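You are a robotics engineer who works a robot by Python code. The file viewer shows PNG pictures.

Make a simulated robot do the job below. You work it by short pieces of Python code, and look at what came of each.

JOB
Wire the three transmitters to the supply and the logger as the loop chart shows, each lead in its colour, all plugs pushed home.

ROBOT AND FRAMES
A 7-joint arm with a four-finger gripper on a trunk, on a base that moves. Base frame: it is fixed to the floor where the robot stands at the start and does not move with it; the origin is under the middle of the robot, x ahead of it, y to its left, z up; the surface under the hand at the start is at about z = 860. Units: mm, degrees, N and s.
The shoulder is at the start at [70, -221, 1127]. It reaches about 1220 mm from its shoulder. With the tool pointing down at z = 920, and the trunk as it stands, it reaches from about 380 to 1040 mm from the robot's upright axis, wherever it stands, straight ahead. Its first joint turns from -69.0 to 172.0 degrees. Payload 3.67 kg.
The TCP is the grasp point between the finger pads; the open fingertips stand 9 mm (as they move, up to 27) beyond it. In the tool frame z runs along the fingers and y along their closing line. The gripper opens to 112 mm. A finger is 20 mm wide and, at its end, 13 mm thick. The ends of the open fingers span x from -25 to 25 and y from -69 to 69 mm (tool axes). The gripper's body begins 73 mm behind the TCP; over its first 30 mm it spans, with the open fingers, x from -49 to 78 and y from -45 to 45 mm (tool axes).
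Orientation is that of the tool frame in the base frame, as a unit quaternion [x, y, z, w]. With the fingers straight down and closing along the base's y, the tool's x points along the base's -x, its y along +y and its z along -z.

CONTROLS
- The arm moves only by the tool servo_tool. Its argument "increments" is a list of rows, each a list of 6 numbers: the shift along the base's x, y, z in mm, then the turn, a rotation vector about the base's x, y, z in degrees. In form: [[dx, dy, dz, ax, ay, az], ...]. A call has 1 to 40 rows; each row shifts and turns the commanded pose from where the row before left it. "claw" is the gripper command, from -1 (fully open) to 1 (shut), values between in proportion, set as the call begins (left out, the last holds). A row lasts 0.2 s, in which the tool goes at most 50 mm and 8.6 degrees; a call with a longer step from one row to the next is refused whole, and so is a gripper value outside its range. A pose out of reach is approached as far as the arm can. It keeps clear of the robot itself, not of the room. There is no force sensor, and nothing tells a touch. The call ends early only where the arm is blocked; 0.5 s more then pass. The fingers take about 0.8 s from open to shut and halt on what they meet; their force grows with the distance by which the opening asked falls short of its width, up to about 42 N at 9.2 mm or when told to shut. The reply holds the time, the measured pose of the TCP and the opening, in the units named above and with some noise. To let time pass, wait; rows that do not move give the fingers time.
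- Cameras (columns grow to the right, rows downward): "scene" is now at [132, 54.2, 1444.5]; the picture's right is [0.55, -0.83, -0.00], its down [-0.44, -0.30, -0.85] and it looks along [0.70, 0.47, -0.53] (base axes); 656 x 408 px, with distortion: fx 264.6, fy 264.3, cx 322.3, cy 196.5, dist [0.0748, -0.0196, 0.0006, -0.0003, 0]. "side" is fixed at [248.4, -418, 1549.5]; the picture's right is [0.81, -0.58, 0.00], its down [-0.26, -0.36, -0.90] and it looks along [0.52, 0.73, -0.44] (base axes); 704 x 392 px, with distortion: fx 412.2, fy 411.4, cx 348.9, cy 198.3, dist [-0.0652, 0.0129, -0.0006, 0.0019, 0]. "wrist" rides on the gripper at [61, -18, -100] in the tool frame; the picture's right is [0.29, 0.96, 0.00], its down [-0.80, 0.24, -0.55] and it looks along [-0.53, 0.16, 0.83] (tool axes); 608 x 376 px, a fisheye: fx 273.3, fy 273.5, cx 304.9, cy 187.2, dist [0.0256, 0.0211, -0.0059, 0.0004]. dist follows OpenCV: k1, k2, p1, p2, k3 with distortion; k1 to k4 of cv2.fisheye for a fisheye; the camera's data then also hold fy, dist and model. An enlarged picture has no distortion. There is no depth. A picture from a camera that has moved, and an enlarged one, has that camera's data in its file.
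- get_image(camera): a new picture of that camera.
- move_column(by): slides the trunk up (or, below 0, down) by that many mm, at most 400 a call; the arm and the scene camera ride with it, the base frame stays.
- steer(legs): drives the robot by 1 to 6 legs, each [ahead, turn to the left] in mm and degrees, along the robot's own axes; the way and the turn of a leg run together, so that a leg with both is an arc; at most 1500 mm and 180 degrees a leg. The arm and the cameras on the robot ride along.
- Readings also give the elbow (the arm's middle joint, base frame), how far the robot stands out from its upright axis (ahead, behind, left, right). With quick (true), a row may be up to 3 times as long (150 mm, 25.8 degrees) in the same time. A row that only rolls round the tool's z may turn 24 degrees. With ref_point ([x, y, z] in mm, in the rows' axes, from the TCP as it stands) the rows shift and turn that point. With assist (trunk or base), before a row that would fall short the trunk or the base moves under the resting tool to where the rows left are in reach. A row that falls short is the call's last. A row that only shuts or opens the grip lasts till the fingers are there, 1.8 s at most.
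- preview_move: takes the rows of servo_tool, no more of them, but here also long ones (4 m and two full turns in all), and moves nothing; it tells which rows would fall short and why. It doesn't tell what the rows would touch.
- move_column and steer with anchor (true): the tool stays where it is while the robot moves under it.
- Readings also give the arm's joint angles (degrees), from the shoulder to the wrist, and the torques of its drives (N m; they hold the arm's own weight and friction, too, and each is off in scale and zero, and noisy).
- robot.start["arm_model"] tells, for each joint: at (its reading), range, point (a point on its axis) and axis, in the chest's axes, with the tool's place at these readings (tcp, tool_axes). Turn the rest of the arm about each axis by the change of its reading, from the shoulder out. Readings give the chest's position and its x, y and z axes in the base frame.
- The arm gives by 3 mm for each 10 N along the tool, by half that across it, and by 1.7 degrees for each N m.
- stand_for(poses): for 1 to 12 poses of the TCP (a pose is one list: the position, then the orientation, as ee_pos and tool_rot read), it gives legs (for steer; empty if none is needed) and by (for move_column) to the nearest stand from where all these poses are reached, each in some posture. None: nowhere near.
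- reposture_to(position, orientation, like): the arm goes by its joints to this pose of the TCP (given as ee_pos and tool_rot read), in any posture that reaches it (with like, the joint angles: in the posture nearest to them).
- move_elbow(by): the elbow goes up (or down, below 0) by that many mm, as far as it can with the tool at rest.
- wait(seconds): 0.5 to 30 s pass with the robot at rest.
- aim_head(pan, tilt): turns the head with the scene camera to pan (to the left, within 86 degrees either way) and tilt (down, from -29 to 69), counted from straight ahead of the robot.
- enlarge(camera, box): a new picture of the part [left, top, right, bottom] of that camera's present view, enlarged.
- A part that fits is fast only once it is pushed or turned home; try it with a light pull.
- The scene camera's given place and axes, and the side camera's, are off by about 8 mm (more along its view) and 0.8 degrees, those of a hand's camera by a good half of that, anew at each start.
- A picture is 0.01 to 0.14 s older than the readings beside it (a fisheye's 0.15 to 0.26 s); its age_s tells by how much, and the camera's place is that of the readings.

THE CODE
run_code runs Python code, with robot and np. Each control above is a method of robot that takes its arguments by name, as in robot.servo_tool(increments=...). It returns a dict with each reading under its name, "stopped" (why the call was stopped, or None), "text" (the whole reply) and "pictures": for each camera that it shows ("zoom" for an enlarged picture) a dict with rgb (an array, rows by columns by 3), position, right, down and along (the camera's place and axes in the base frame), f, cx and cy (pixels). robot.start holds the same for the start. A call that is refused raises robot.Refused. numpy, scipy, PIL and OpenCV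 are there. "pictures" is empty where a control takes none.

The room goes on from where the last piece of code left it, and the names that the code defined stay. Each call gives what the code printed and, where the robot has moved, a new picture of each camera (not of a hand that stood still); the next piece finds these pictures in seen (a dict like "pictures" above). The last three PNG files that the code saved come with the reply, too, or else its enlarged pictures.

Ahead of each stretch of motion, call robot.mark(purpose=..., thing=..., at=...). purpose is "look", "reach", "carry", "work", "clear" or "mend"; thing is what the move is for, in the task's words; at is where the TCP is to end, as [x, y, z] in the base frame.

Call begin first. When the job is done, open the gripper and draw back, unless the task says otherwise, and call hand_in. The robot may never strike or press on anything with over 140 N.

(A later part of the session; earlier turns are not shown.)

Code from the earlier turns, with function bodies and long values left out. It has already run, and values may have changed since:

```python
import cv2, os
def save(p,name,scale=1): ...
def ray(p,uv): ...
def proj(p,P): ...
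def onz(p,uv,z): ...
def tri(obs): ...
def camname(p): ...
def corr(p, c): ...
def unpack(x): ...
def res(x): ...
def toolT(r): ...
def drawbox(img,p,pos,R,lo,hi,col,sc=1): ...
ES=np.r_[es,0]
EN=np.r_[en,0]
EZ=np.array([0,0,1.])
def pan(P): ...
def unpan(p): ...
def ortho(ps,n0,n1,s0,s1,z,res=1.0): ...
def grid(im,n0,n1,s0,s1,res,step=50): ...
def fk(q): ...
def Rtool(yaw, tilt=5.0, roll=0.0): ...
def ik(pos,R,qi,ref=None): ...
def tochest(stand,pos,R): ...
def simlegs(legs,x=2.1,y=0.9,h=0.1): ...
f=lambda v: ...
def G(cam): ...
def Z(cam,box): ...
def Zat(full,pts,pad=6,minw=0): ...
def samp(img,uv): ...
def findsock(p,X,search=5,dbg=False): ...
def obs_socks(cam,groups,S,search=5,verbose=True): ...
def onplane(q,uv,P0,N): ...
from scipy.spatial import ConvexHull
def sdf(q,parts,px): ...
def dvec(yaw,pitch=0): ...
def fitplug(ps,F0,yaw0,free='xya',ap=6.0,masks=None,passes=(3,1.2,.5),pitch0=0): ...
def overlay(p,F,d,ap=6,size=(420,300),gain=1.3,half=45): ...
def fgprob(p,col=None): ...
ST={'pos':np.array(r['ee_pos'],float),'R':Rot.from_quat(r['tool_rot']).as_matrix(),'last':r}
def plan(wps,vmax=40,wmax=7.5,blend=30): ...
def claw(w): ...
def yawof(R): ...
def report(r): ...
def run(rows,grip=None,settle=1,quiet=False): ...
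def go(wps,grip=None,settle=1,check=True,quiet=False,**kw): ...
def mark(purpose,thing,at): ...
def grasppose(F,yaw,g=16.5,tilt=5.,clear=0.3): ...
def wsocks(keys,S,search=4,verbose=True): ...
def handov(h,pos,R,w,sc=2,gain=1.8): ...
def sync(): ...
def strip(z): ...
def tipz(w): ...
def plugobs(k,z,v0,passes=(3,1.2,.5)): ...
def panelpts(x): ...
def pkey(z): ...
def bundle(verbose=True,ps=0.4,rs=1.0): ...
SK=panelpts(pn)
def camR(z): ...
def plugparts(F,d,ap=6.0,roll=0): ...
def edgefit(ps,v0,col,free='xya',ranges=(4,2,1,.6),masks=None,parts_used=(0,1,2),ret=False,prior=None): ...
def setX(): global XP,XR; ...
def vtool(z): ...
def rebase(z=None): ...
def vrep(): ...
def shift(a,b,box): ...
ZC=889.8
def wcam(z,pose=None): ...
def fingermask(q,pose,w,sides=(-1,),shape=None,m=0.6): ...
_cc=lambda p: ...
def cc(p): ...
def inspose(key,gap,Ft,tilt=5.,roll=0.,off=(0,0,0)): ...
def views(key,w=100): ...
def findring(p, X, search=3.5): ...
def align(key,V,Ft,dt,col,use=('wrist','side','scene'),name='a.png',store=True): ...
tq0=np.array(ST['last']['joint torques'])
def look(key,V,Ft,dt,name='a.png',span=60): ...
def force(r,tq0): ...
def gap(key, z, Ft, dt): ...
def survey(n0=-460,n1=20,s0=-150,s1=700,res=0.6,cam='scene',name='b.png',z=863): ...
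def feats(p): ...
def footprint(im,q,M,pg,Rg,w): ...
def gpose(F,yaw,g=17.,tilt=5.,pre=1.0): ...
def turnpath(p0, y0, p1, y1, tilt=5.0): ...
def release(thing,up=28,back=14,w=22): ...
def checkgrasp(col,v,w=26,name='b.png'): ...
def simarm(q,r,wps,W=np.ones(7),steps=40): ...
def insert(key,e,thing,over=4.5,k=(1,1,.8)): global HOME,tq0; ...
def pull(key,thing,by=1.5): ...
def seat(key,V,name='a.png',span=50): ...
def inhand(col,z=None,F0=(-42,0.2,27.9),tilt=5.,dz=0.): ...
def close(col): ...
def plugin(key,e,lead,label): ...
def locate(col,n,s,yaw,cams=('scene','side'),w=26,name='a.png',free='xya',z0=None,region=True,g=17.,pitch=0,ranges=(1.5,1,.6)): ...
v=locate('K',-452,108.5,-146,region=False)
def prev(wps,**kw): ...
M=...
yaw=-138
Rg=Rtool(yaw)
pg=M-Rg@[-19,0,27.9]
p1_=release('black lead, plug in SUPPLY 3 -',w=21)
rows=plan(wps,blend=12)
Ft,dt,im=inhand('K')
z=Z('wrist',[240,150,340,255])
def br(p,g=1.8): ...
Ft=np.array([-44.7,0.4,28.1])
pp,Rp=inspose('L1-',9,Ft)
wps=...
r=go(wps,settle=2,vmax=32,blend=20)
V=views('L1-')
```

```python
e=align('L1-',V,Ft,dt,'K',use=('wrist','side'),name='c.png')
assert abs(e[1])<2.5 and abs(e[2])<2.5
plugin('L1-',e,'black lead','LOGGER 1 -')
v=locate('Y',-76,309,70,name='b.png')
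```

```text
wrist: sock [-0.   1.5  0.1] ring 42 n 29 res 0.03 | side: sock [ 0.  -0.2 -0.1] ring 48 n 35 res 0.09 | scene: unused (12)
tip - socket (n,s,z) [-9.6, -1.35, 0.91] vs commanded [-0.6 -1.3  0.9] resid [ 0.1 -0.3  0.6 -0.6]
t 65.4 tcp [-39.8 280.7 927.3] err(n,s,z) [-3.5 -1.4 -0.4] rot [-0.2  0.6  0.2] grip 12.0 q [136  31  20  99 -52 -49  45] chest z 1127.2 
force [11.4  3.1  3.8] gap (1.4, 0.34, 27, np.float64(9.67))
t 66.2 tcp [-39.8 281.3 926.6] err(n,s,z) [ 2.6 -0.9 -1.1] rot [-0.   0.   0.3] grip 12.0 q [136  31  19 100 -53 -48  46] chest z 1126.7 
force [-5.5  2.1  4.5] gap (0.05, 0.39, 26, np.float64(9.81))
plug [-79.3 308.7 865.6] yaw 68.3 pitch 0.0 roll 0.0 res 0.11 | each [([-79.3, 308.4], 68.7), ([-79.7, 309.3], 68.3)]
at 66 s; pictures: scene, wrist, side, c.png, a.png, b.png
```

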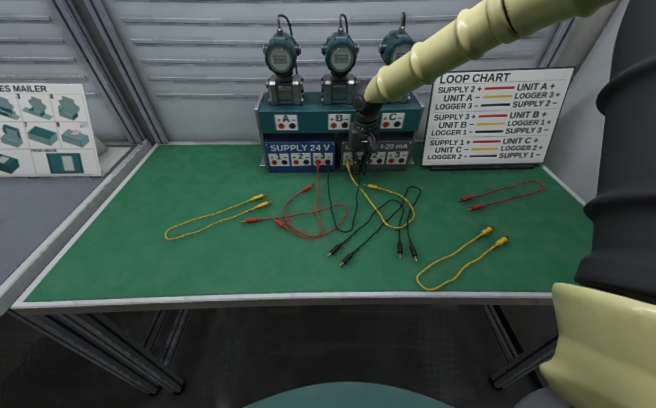

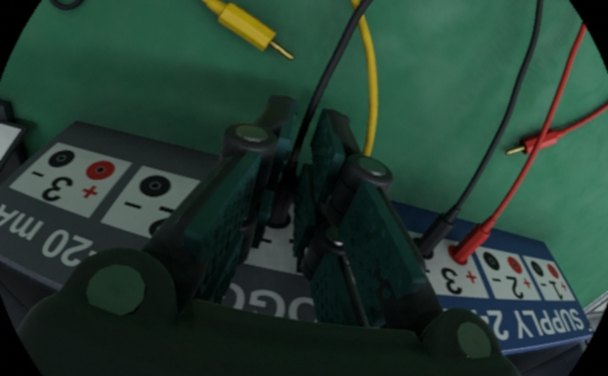

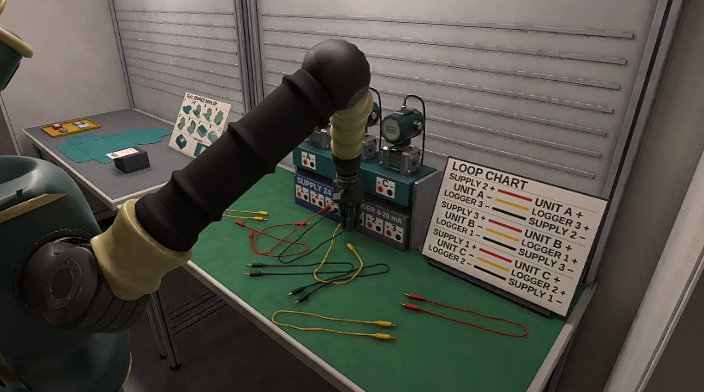

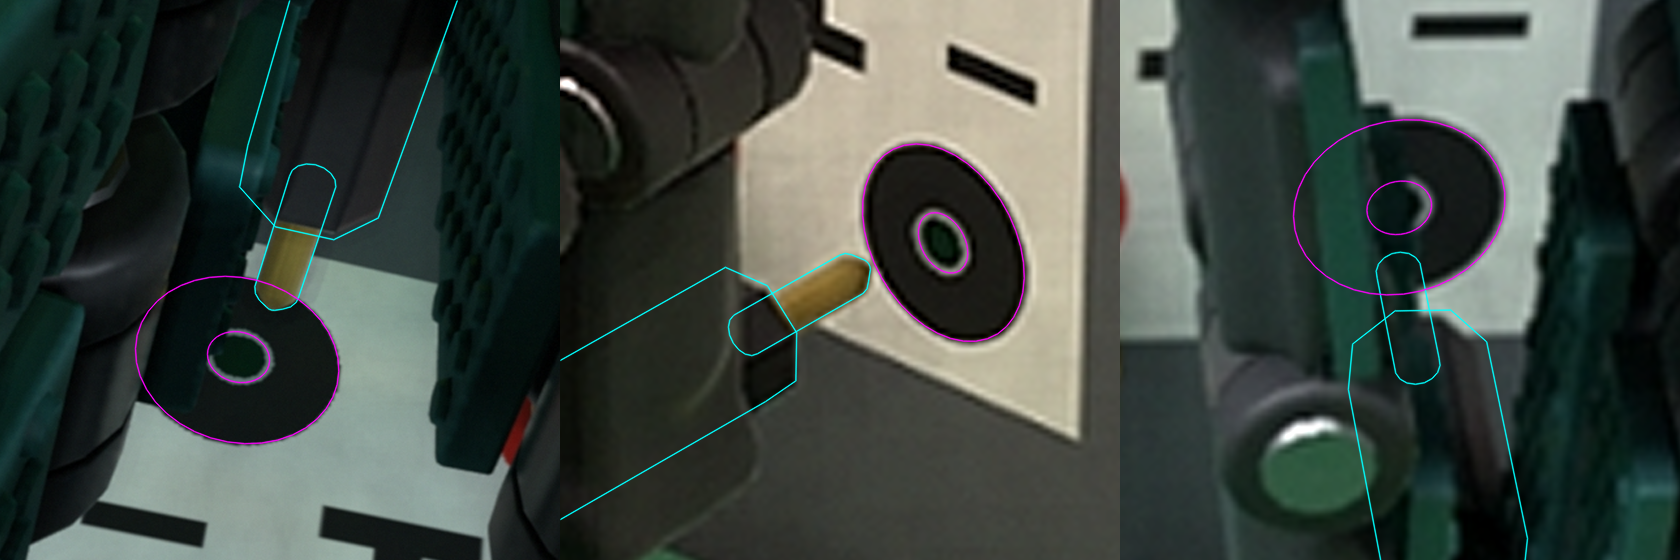

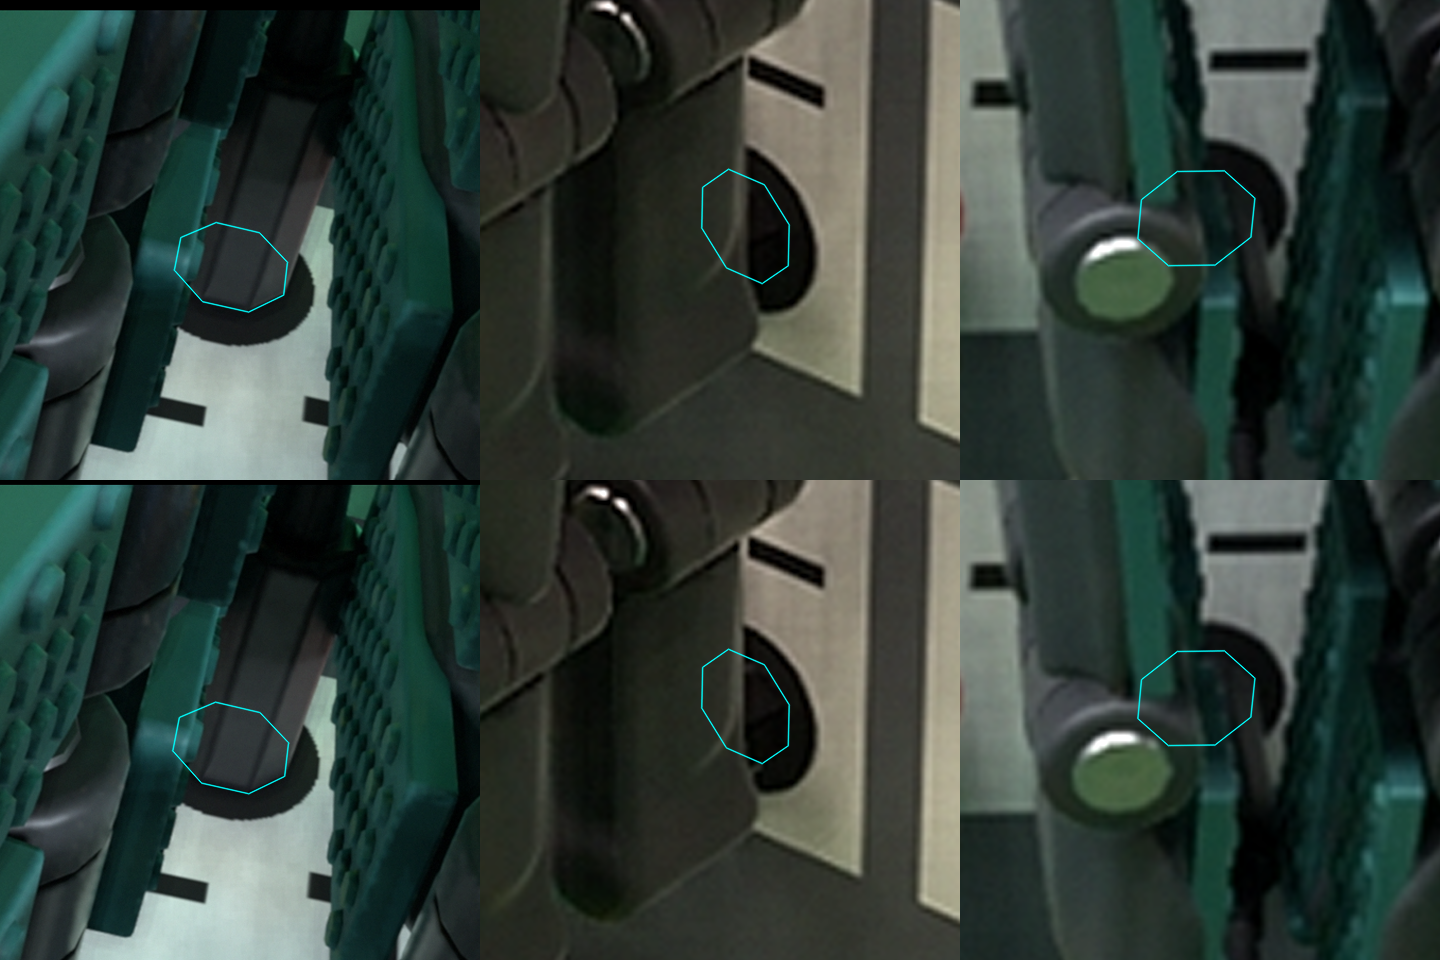

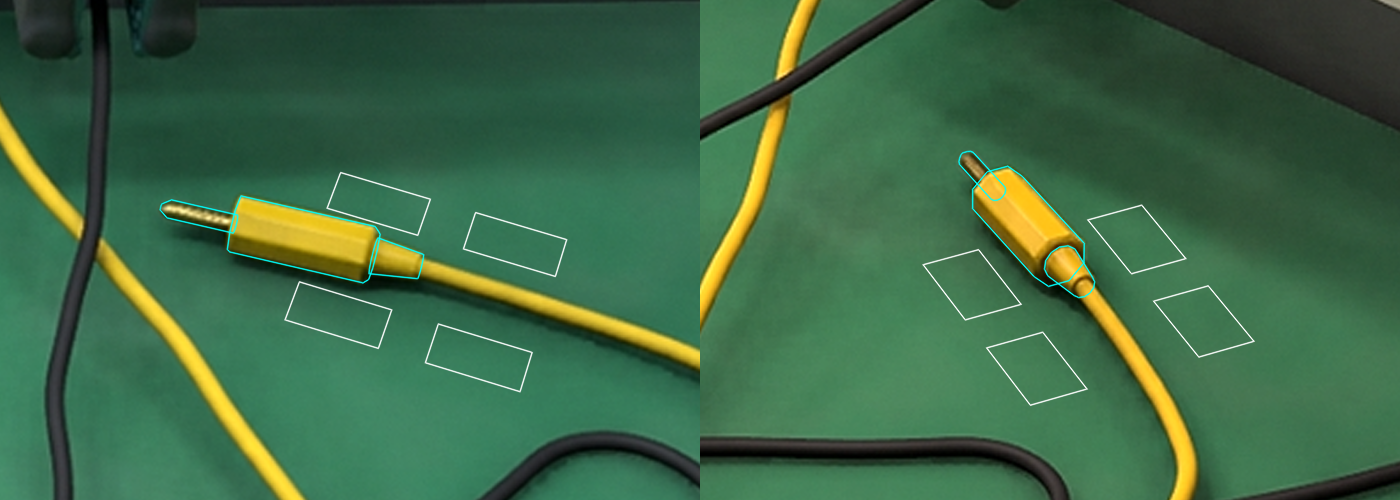

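```python
def insert(key,e,thing,over=5.5,k=(1,1,.85)):
    global tq0,HOME
    tq0=np.array(ST['last']['joint torques'])
    p1=ST['pos']-e[1]*k[1]*ES-e[2]*k[2]*EZ+max(-e[0]-4,1)*EN
    HOME=p1+(16-e[0]-max(-e[0]-4,1))*EN
    mark('work',thing,HOME)
    r=go([(p1,ST['R']),(HOME+over*EN,ST['R'])],settle=2,vmax=6,blend=1.5)
    V=views(key);print('force',force(r,tq0),'gap',gap(key,V['wrist'],Ft,dt))
    return V
def pull(key,thing,by=1.2):
    p=HOME-by*EN;mark('work',thing,p)
    r=go([(p,ST['R'])],settle=1,vmax=6)
    V=views(key);print('force',force(r,tq0),'gap',gap(key,V['wrist'],Ft,dt));return V
def reach(v,thing,via,w=26,hover=35,g=17.,blend=15,dry=False,pre=1.0):
    pg,Rg=gpose(v[:3],v[3],g,pre=pre)
    wps=via+[(pg+[0,0,hover],Rg),(pg+[0,0,6],Rg)]
    if dry:
        print(prev(wps,blend=blend));[print(o) for o in simarm(ST['last']['joint angles'],ST['last'],wps)];return
    mark('reach',thing,pg)
    go(wps,grip=w,settle=0,blend=blend,quiet=True)
    r=go([(pg,Rg)],settle=1,vmax=5);print('elbow',pan(r['elbow']))
p1_=ST['pos']+[0,0,28]-14*EN
via=[(p1_,ST['R']),(p1_-38*EN+15*ES,Rtool(12))]
reach(v,'',via,dry=True)
release('black lead, plug in LOGGER 1 -',w=21)
reach(v,'yellow lead, second plug (for UNIT B -)',via,hover=50)
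u,Ft0=checkgrasp('Y',v)
def seated(keys,cams=('side','scene'),name='a.png',span=56,sz=400):
    rows=[]
    for c in cams:
        full=G(c);ims=[]
        for key in keys:
            S=SK[key];z=Zat(full,[S+12*ES+12*EZ,S-12*ES-12*EZ,S-55*EN],2,100);q=cc(z)
            cn=proj(q,S-14*EN);k=q['f']/((S-q['position'])@q['along']);sc=sz/(span*k);M=np.array([[sc,0,sz/2-sc*cn[0]],[0,sc,sz/2-sc*cn[1]]])
            im=cv2.warpAffine(br(z,1.7),M,(sz,sz),flags=cv2.INTER_CUBIC)
            uv=proj(q,plugparts(S,EN,5.9)[0]);uv=uv[ConvexHull(uv).vertices];cv2.polylines(im,[np.round((uv@M[:,:2].T+M[:,2])*16).astype(np.int32)],True,(0,255,255),1,cv2.LINE_AA,4)
            cv2.putText(im,key,(5,20),0,.7,(255,0,255),2);ims.append(im)
        rows.append(np.hstack(ims))
    save(np.vstack(rows),name)
seated(['S3+','S3-','L1+','L1-'])
```

```text
(12, 'every row is in reach')
(array([140.,  32.,  19., 102., -52., -49.,  46.]), array([-382.,  536., 1448.]))
(array([143.,  36.,  18., 108., -56., -49.,  38.]), array([-402.,  573., 1449.]))
(array([138.,  50.,  25., 107., -64., -56., -20.]), array([-406.,  670., 1366.]))
(array([136.,  49.,  25., 107., -65., -54., -19.]), array([-395.,  665., 1356.]))
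t 71.4 tcp [-96.7 351.2 890.2] err(n,s,z) [-1.   1.4  1.4] rot [ 0.  -0.1  0. ] grip 26.1 q [136  49  25 107 -66 -53 -19] chest z 1126.6 
elbow [-394.7  666.  1352.8]
plug in open hand [-41.6  -0.   27.9] dyaw 0.5 res 0.09 162 shift [-0.1  0.4  0. ]
at 71 s; pictures: scene, wrist, side, b.png, a.png
```

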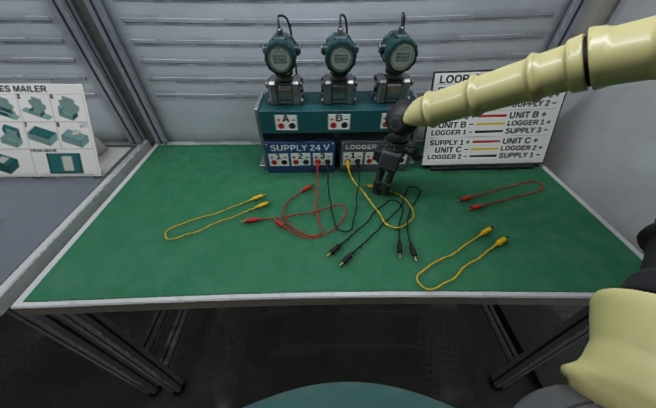

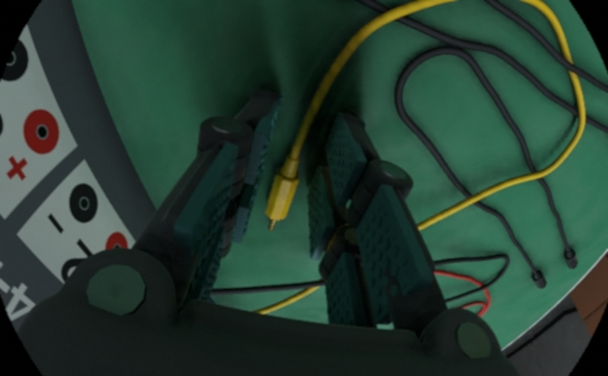

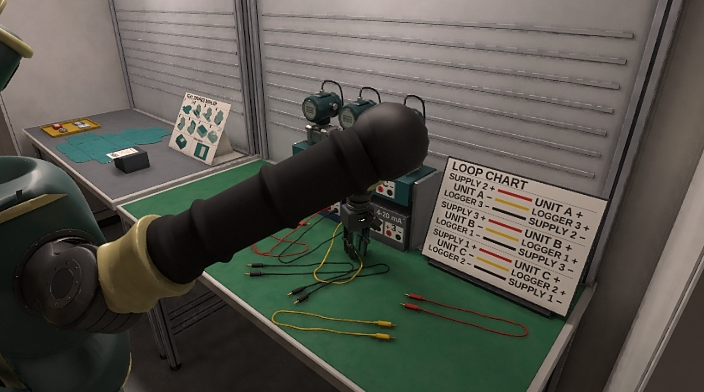

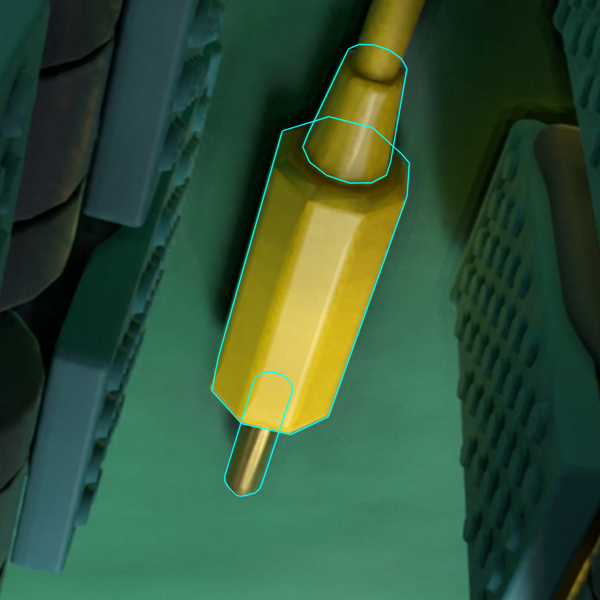

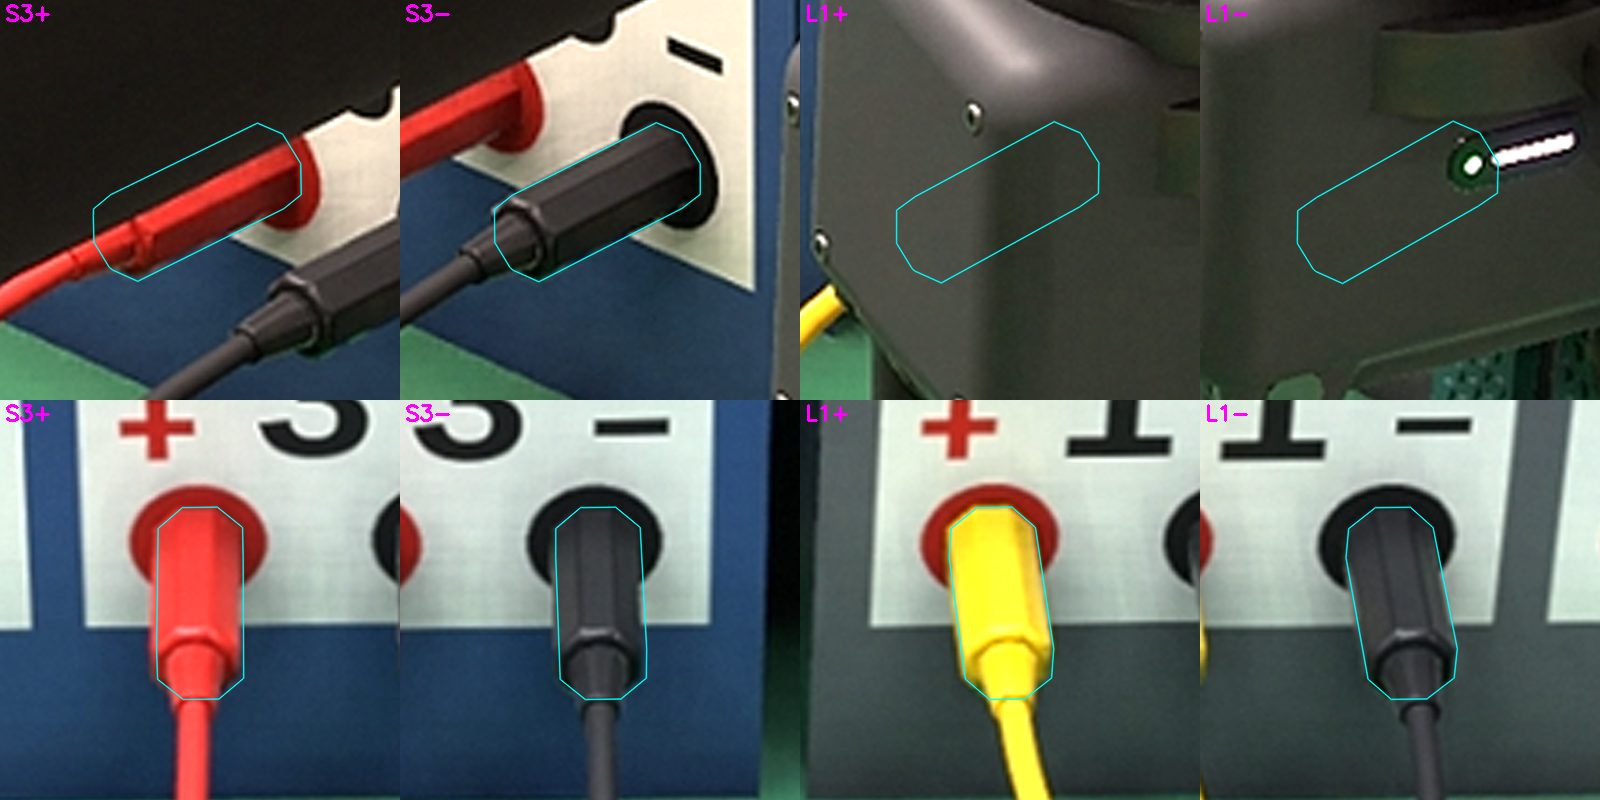

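```python
import inspect
_align=align
def align2(key,V,Ft,dt,col,name='a.png',use=('wrist','side','scene')):
    # leave out a view in which the fingers or the arm hide the pin
    S=SK[key];Fw=ST['pos']+ST['R']@Ft;dw=ST['R']@dt;ok=[]
    for c in use:
        z=V[c];q=cc(z);M=fingermask(q,(ST['pos'],ST['R']),11.9,(-1,) if c=='wrist' else (-1,1),m=0.)
        P=np.array([Fw+t*dw+a*ES for t in(9,12,15) for a in(-2,0,2)]+[S+a*ES for a in(-2,0,2)])
        vis=1-np.nanmean(samp(M.astype(np.float32),proj(q,P)))
        if c=='wrist' or vis>.85: ok.append(c)
    return _align(key,V,Ft,dt,col,use=tuple(ok),name=name)
Ft,dt=close('Y')
pp,Rp=inspose('B-',9,Ft)
mark('carry','yellow lead, plug to UNIT B -',pp)
wps=[(ST['pos']+[0,0,45]-10*EN,Rtool(62)),(unpan([-125,270,1040]),Rtool(20)),(pp-25*EN,Rp),(pp,Rp)]
r=go(wps,settle=2,vmax=32,blend=22)
V=views('B-');e=align2('B-',V,Ft,dt,'Y')
```

```text
t 72.9 tcp [-96.  350.6 887.8] err(n,s,z) [-0.2  0.7 -1. ] rot [ 0.  -0.1  0. ] grip 12.0 q [136  49  25 107 -66 -53 -19] chest z 1126.6 
in hand F [-41.16, 0.29, 27.89] yaw 0.72 res 0.08 82
t 76.3 tcp [ -61.6  230.6 1060.3] err(n,s,z) [ 1.4  0.9 -2.2] rot [-0.1  0.   0.2] grip 12.0 q [145  28  24  99 -46 -58  46] chest z 1128.2 
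wrist: sock [0.  0.3 0.4] ring 57 n 29 res 0.07 | side: sock [ 0.  -0.2 -0.1] ring 55 n 34 res 0.08 | scene: unused (22)
tip - socket (n,s,z) [-8.84, -0.61, -0.33] vs commanded [ 0.2 -0.4 -0.3] resid [ 0.2 -0.4  0.7 -0.8]
at 77 s; pictures: scene, wrist, side, c.png, a.png
```

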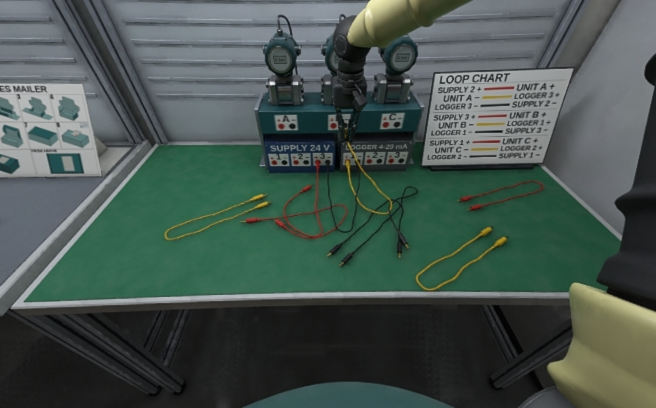

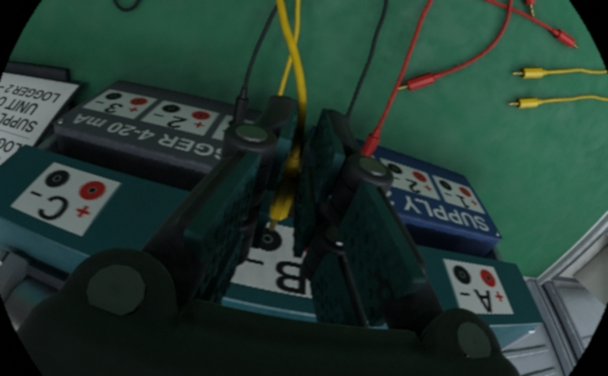

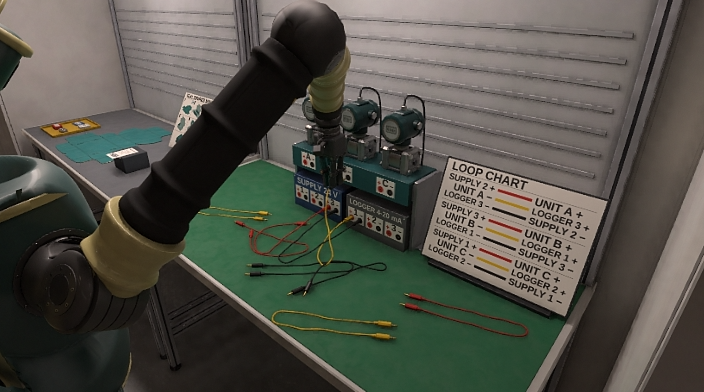

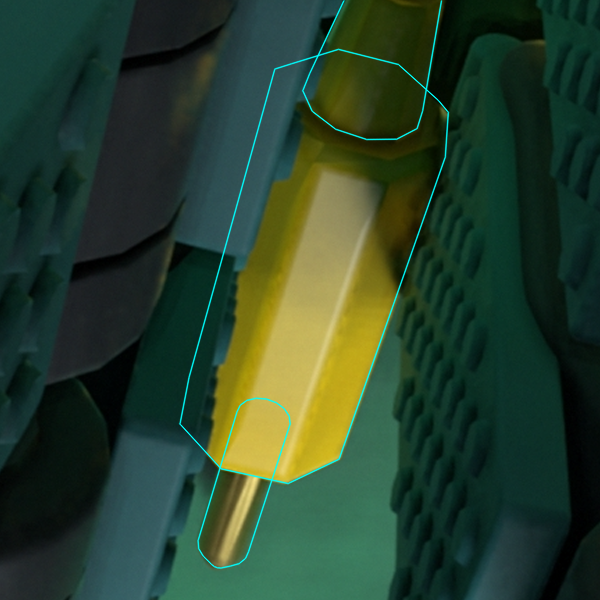

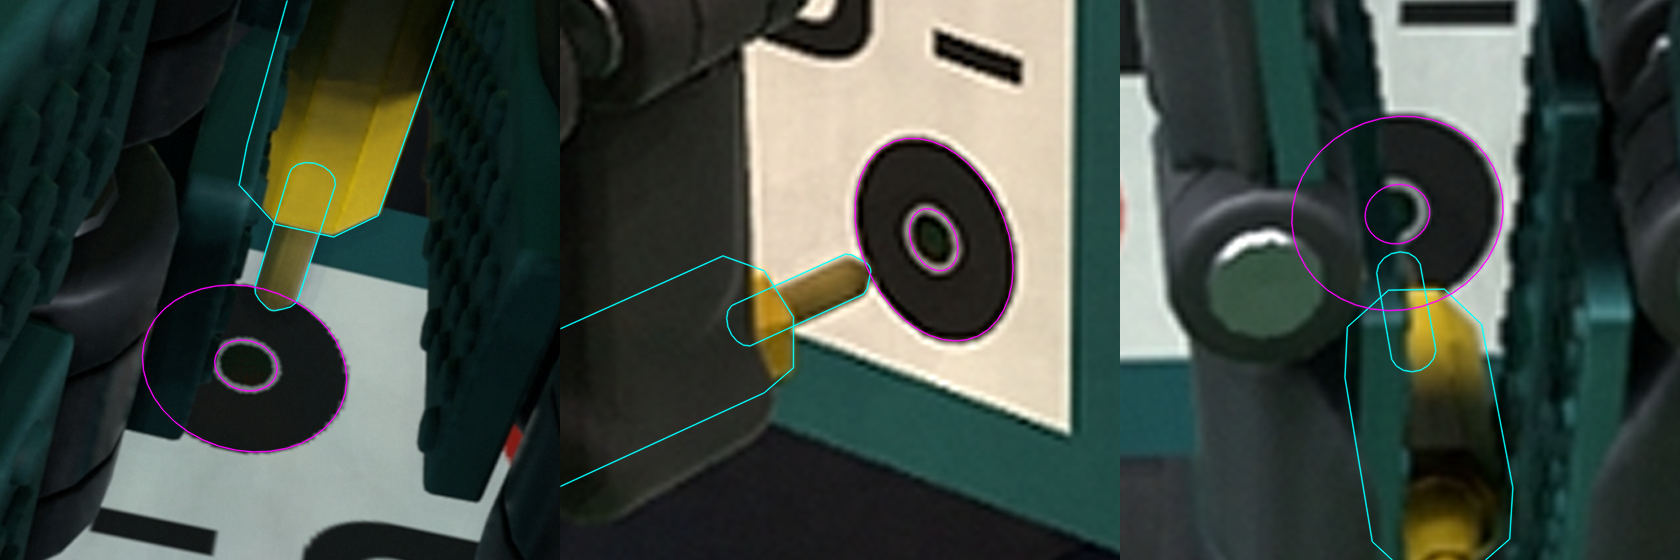

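```python
plugin('B-',e,'yellow lead','UNIT B -')
_=survey(s0=-220,s1=680,res=.62)
v=locate('R',-79,118,-48,name='c.png')
```

```text
t 78.4 tcp [ -37.6  229.2 1063.5] err(n,s,z) [-4.9 -1.1  0.7] rot [-0.4  0.7  0. ] grip 12.0 q [142  28  24  94 -45 -60  44] chest z 1128.1 
force [14.3  3.1  3.1] gap None
t 79.3 tcp [ -39.5  230.1 1062.3] err(n,s,z) [-0.1 -0.2 -0.5] rot [-0.1 -0.1  0. ] grip 12.0 q [143  28  24  95 -46 -59  45] chest z 1126.3 
force [-4.5 -2.   2.2] gap None
plug [-78.4 118.9 865.6] yaw -48.2 pitch 0.0 roll 0.0 res 0.1 | each [([-78.4, 118.9], -48.3), ([-78.4, 118.9], -48.1)]
at 79 s; pictures: scene, wrist, side, a.png, b.png, c.png
```

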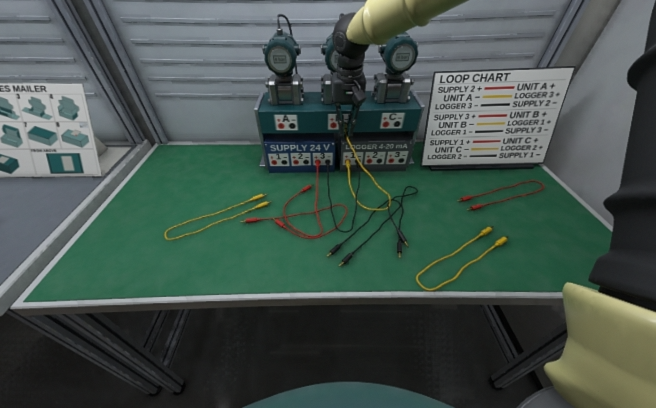

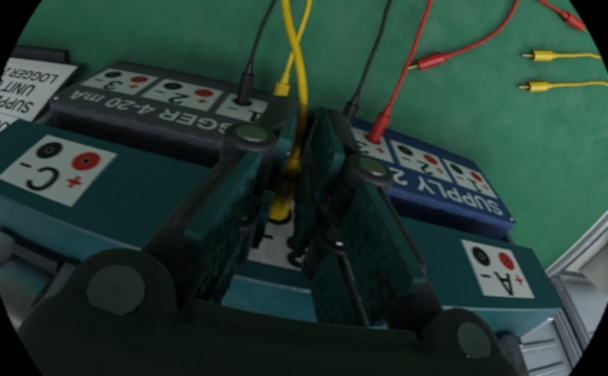

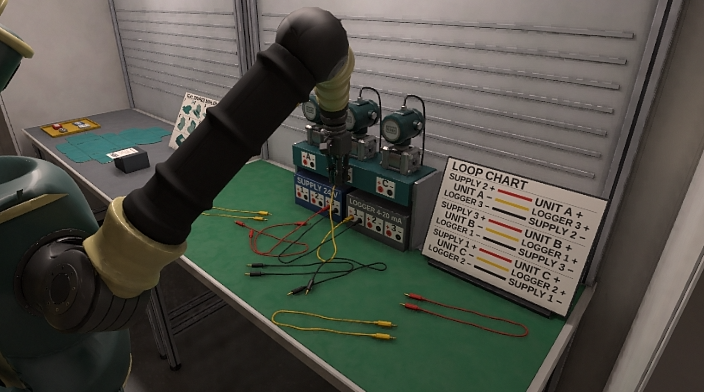

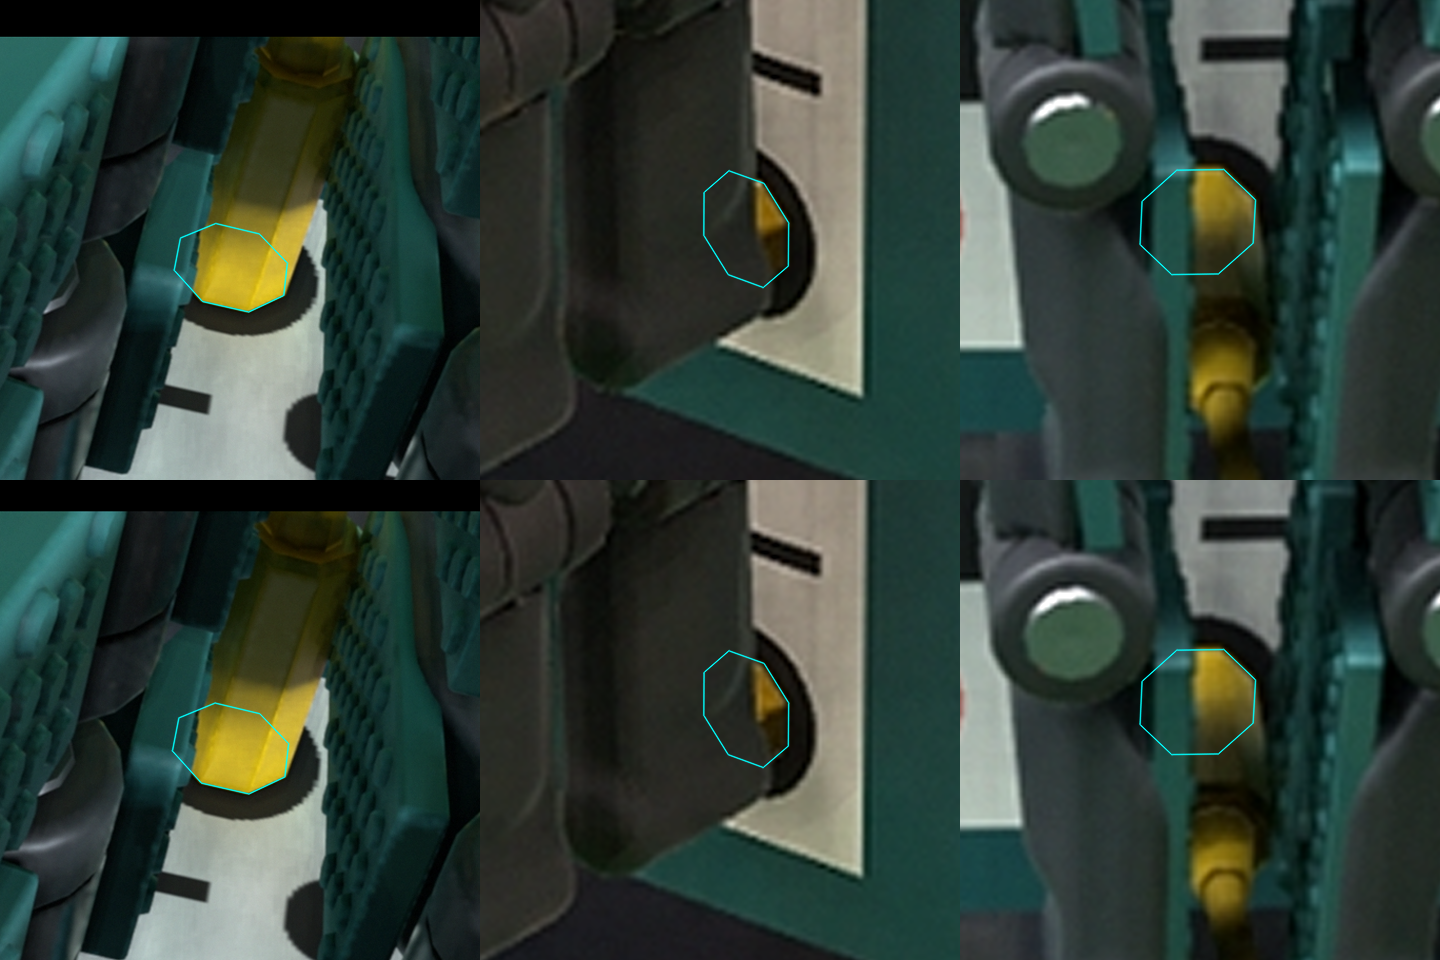

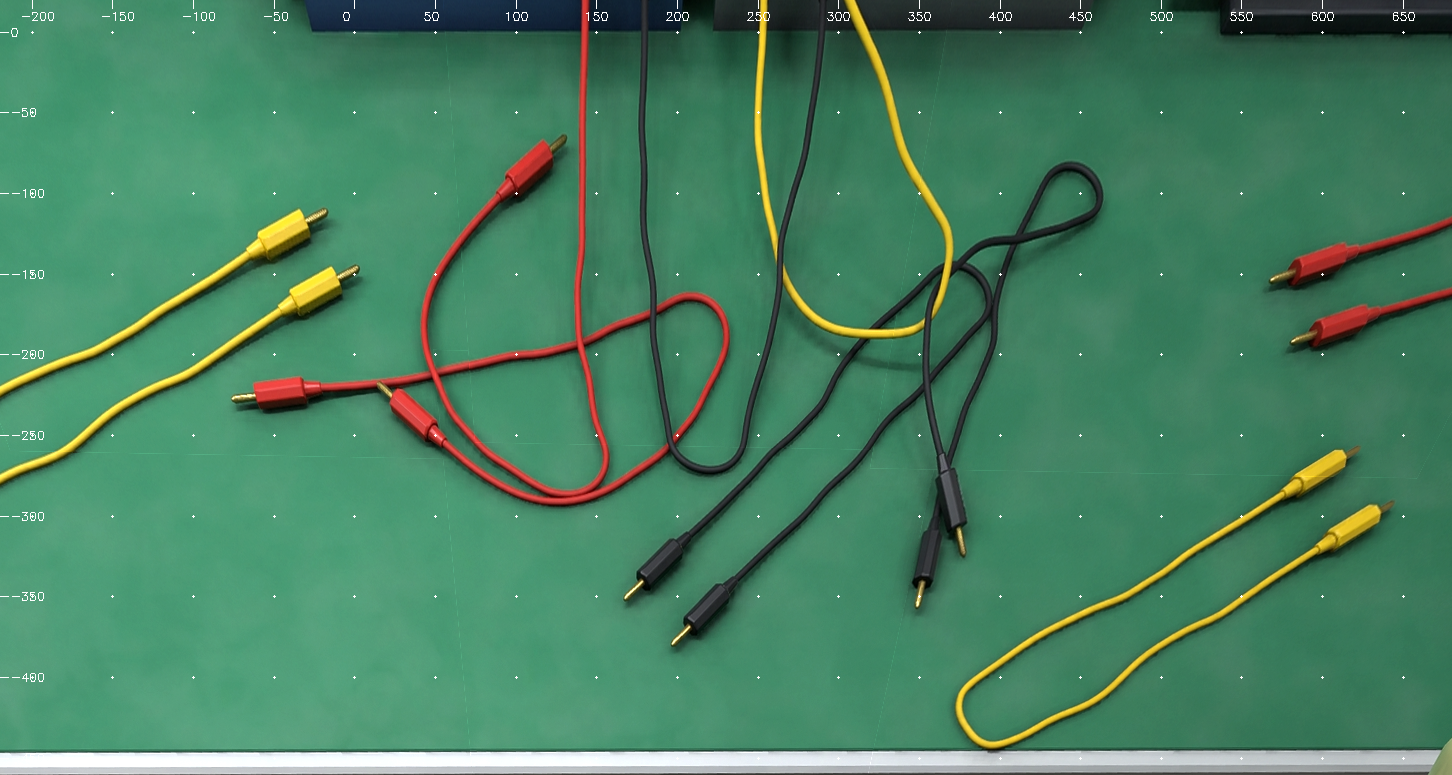

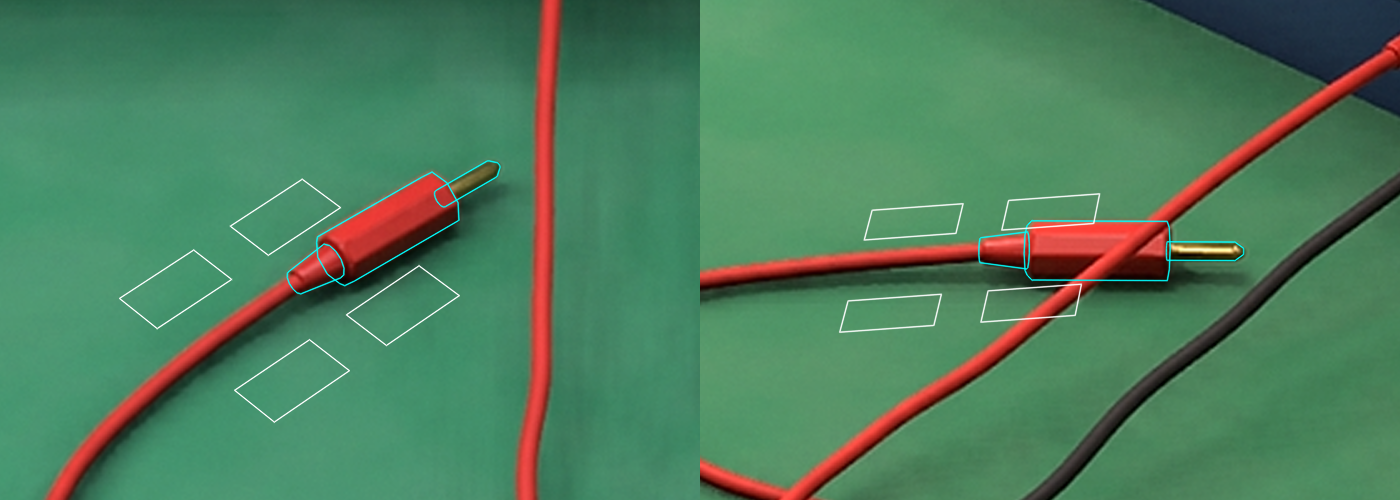

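```python
p1_=ST['pos']+[0,0,24]-16*EN
via=[(p1_,ST['R']),(unpan([-105,140,1070]),Rtool(-20))]
release('yellow lead, plug in UNIT B -',w=22)
reach(v,'red lead, second plug (for UNIT B +)',via,hover=70,blend=20)
u,Ft0=checkgrasp('R',v)
assert -44.5<Ft0[0]<-39.8 and abs(Ft0[1])<3
Ft,dt=close('R')
pp,Rp=inspose('B+',9,Ft)
mark('carry','red lead, plug to UNIT B +',pp)
wps=[(ST['pos']+[0,0,60]-8*EN,Rtool(-43)),(unpan([-115,150,1045]),Rtool(-12)),(pp-25*EN,Rp),(pp,Rp)]
r=go(wps,settle=2,vmax=32,blend=22)
V=views('B+');e=align2('B+',V,Ft,dt,'R')
```

```text
t 83.6 tcp [-107.3   85.1  889.3] err(n,s,z) [ 0.7 -0.8  0.5] rot [0.  0.1 0.2] grip 25.9 q [134   4  17 100 -32 -40  98] chest z 1127.7 
elbow [-366.7  287.4 1464.9]
plug in open hand [-43.   -0.2  28.1] dyaw 0.3 res 0.06 164 shift [0.5 0.9 0. ]
t 84.4 tcp [-109.3   85.5  889.4] err(n,s,z) [-1.4 -0.4  0.6] rot [0.2 0.1 0.1] grip 11.9 q [134   4  17 100 -32 -39  98] chest z 1127.6 
in hand F [-44.74, 0.39, 28.21] yaw 0.53 res 0.08 85
t 86.9 tcp [ -69.4  195.5 1061.4] err(n,s,z) [-2.7 -0.3 -1.1] rot [-0.  -0.1  0.1] grip 11.9 q [144  26  25  99 -45 -58  48] chest z 1126.1 
wrist: sock [-0.   1.4  2. ] ring 70 n 29 res 0.06 | side: sock [-0.  -0.2 -0.1] ring 45 n 35 res 0.04 | scene: sock [-0.  -0.7 -0.1] ring 43 n 10 res 0.02
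tip - socket (n,s,z) [-12.26, -1.11, 0.96] vs commanded [-3.3 -1.   1. ] resid [ 1.3 -0.6  2.  -0.9  1.7 -0.6]
at 88 s; pictures: scene, wrist, side, b.png, c.png, a.png
```

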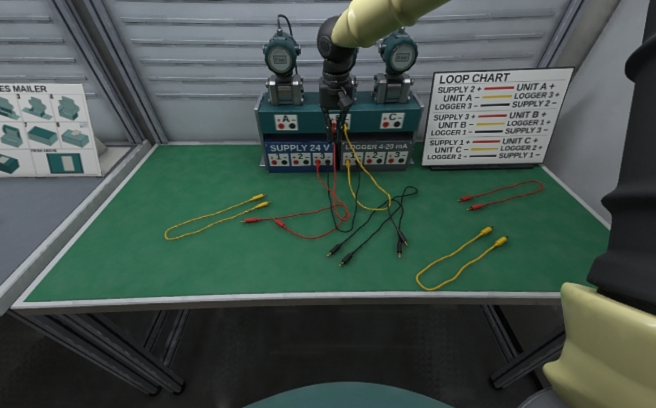

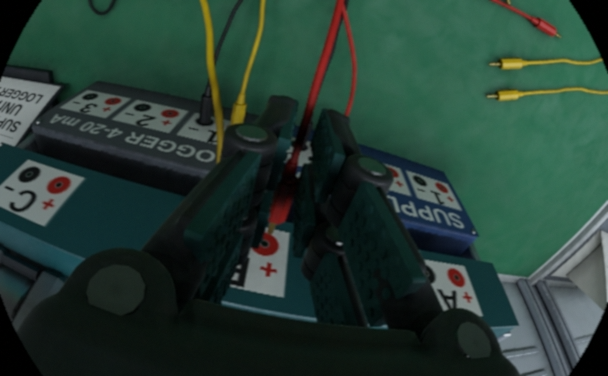

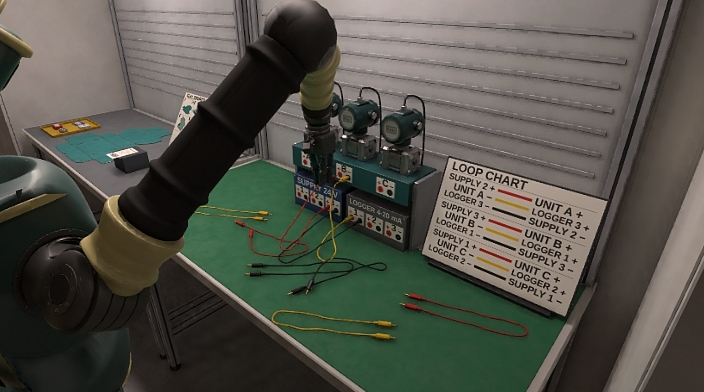

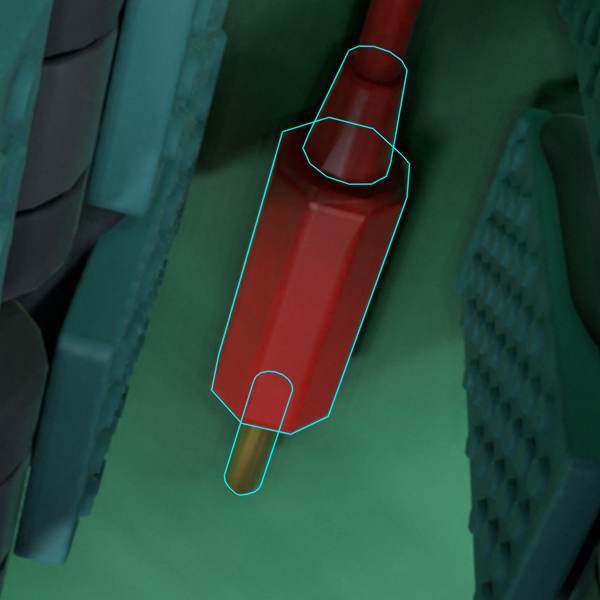

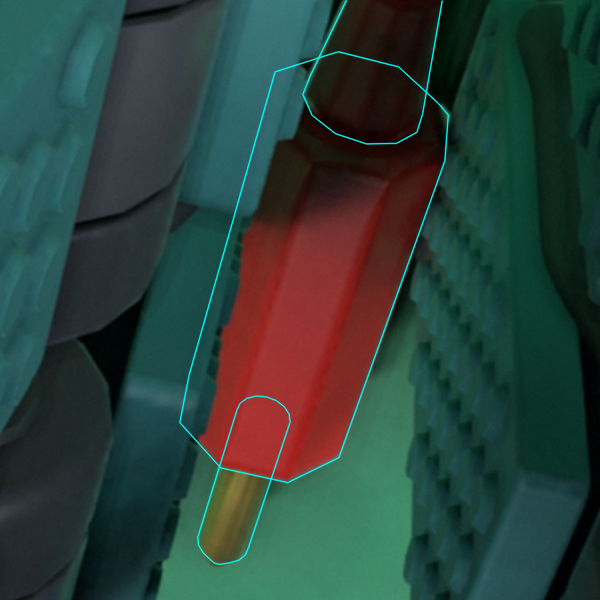

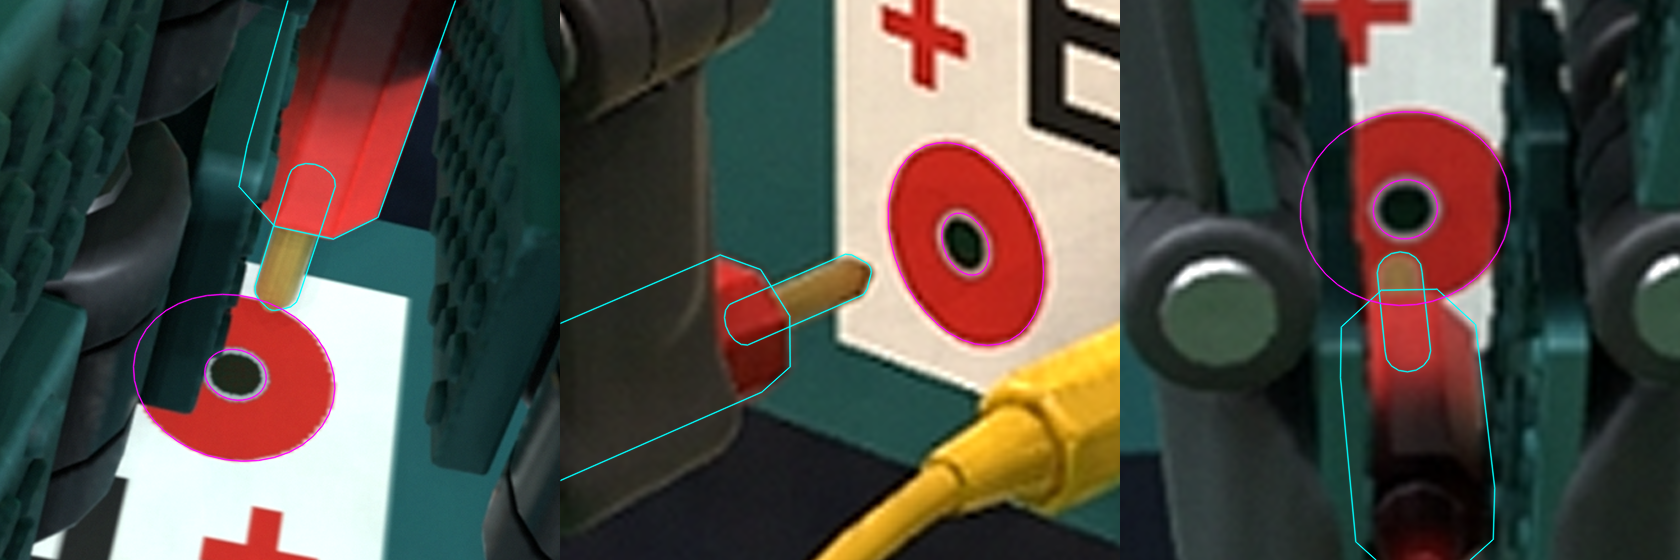

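```python
def gap(key,z,Ft,dt):
    # width of the ring's strip above the plug in the wrist picture, turned into the shoulder's stand-off
    Fw=ST['pos']+ST['R']@Ft;q=z['q'];g=cv2.GaussianBlur(z['rgb'][...,1].astype(np.float32),(0,0),1.0)
    out=[]
    for a in np.radians([75,90,105,120]):
        t=np.arange(-3,6,.05);D=np.cos(a)*ES+np.sin(a)*EZ
        pr=samp(g,proj(q,Fw+9.5*D+t[:,None]*EN));gr=pr[10:]-pr[:-10];out.append(t[5:-5][np.nanargmax(gr)])
    return round(float(np.median(out)),2)
def plugin(key,e,lead,label,over=5.5):
    dev=(ST['pos']+ST['R']@Ft+16*EN-SK[key])@EN-e[0]      # how far the arm lags its aim
    global HOME
    V=insert(key,e,f'{lead}, push the plug into {label}',over-0.5*dev);a=seat(key,V,None);f=force(ST['last'],tq0);g=gap(key,V['wrist'],Ft,dt)
    if f[0]>27 or f[0]<7 or g>0.9: save(a,'a.png');raise RuntimeError('look at this before pulling')
    # the arm gives about 2.6 N per mm: find the unloaded pose from the force
    HOME=0.5*(HOME-0.5*dev*EN)+0.5*(ST['pos']-f[0]/2.8*EN)
    V=pull(key,f'{lead}, light pull on the plug in {label}');save(np.vstack([a,seat(key,V,None)]),'a.png')
plugin('B+',e,'red lead','UNIT B +')
_=survey(s0=-220,s1=680,res=.62)
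_=survey(n0=-400,s0=-100,s1=560,res=.5,cam='side',name='c.png')
```

```text
t 89.4 tcp [ -39.9  196.6 1062.7] err(n,s,z) [-5.4 -0.3  1. ] rot [-0.3  0.7  0. ] grip 11.9 q [141  25  26  94 -44 -60  45] chest z 1126.6 
force [16.3  2.3  3.2] gap 0.07
t 90.2 tcp [ -40.1  196.9 1061.5] err(n,s,z) [ 1.3  0.  -0.2] rot [0.1 0.  0.2] grip 11.9 q [142  26  26  94 -45 -59  46] chest z 1126.4 
force [-2.7  0.   1. ] gap 0.3
at 90 s; pictures: scene, wrist, side, a.png, b.png, c.png
```

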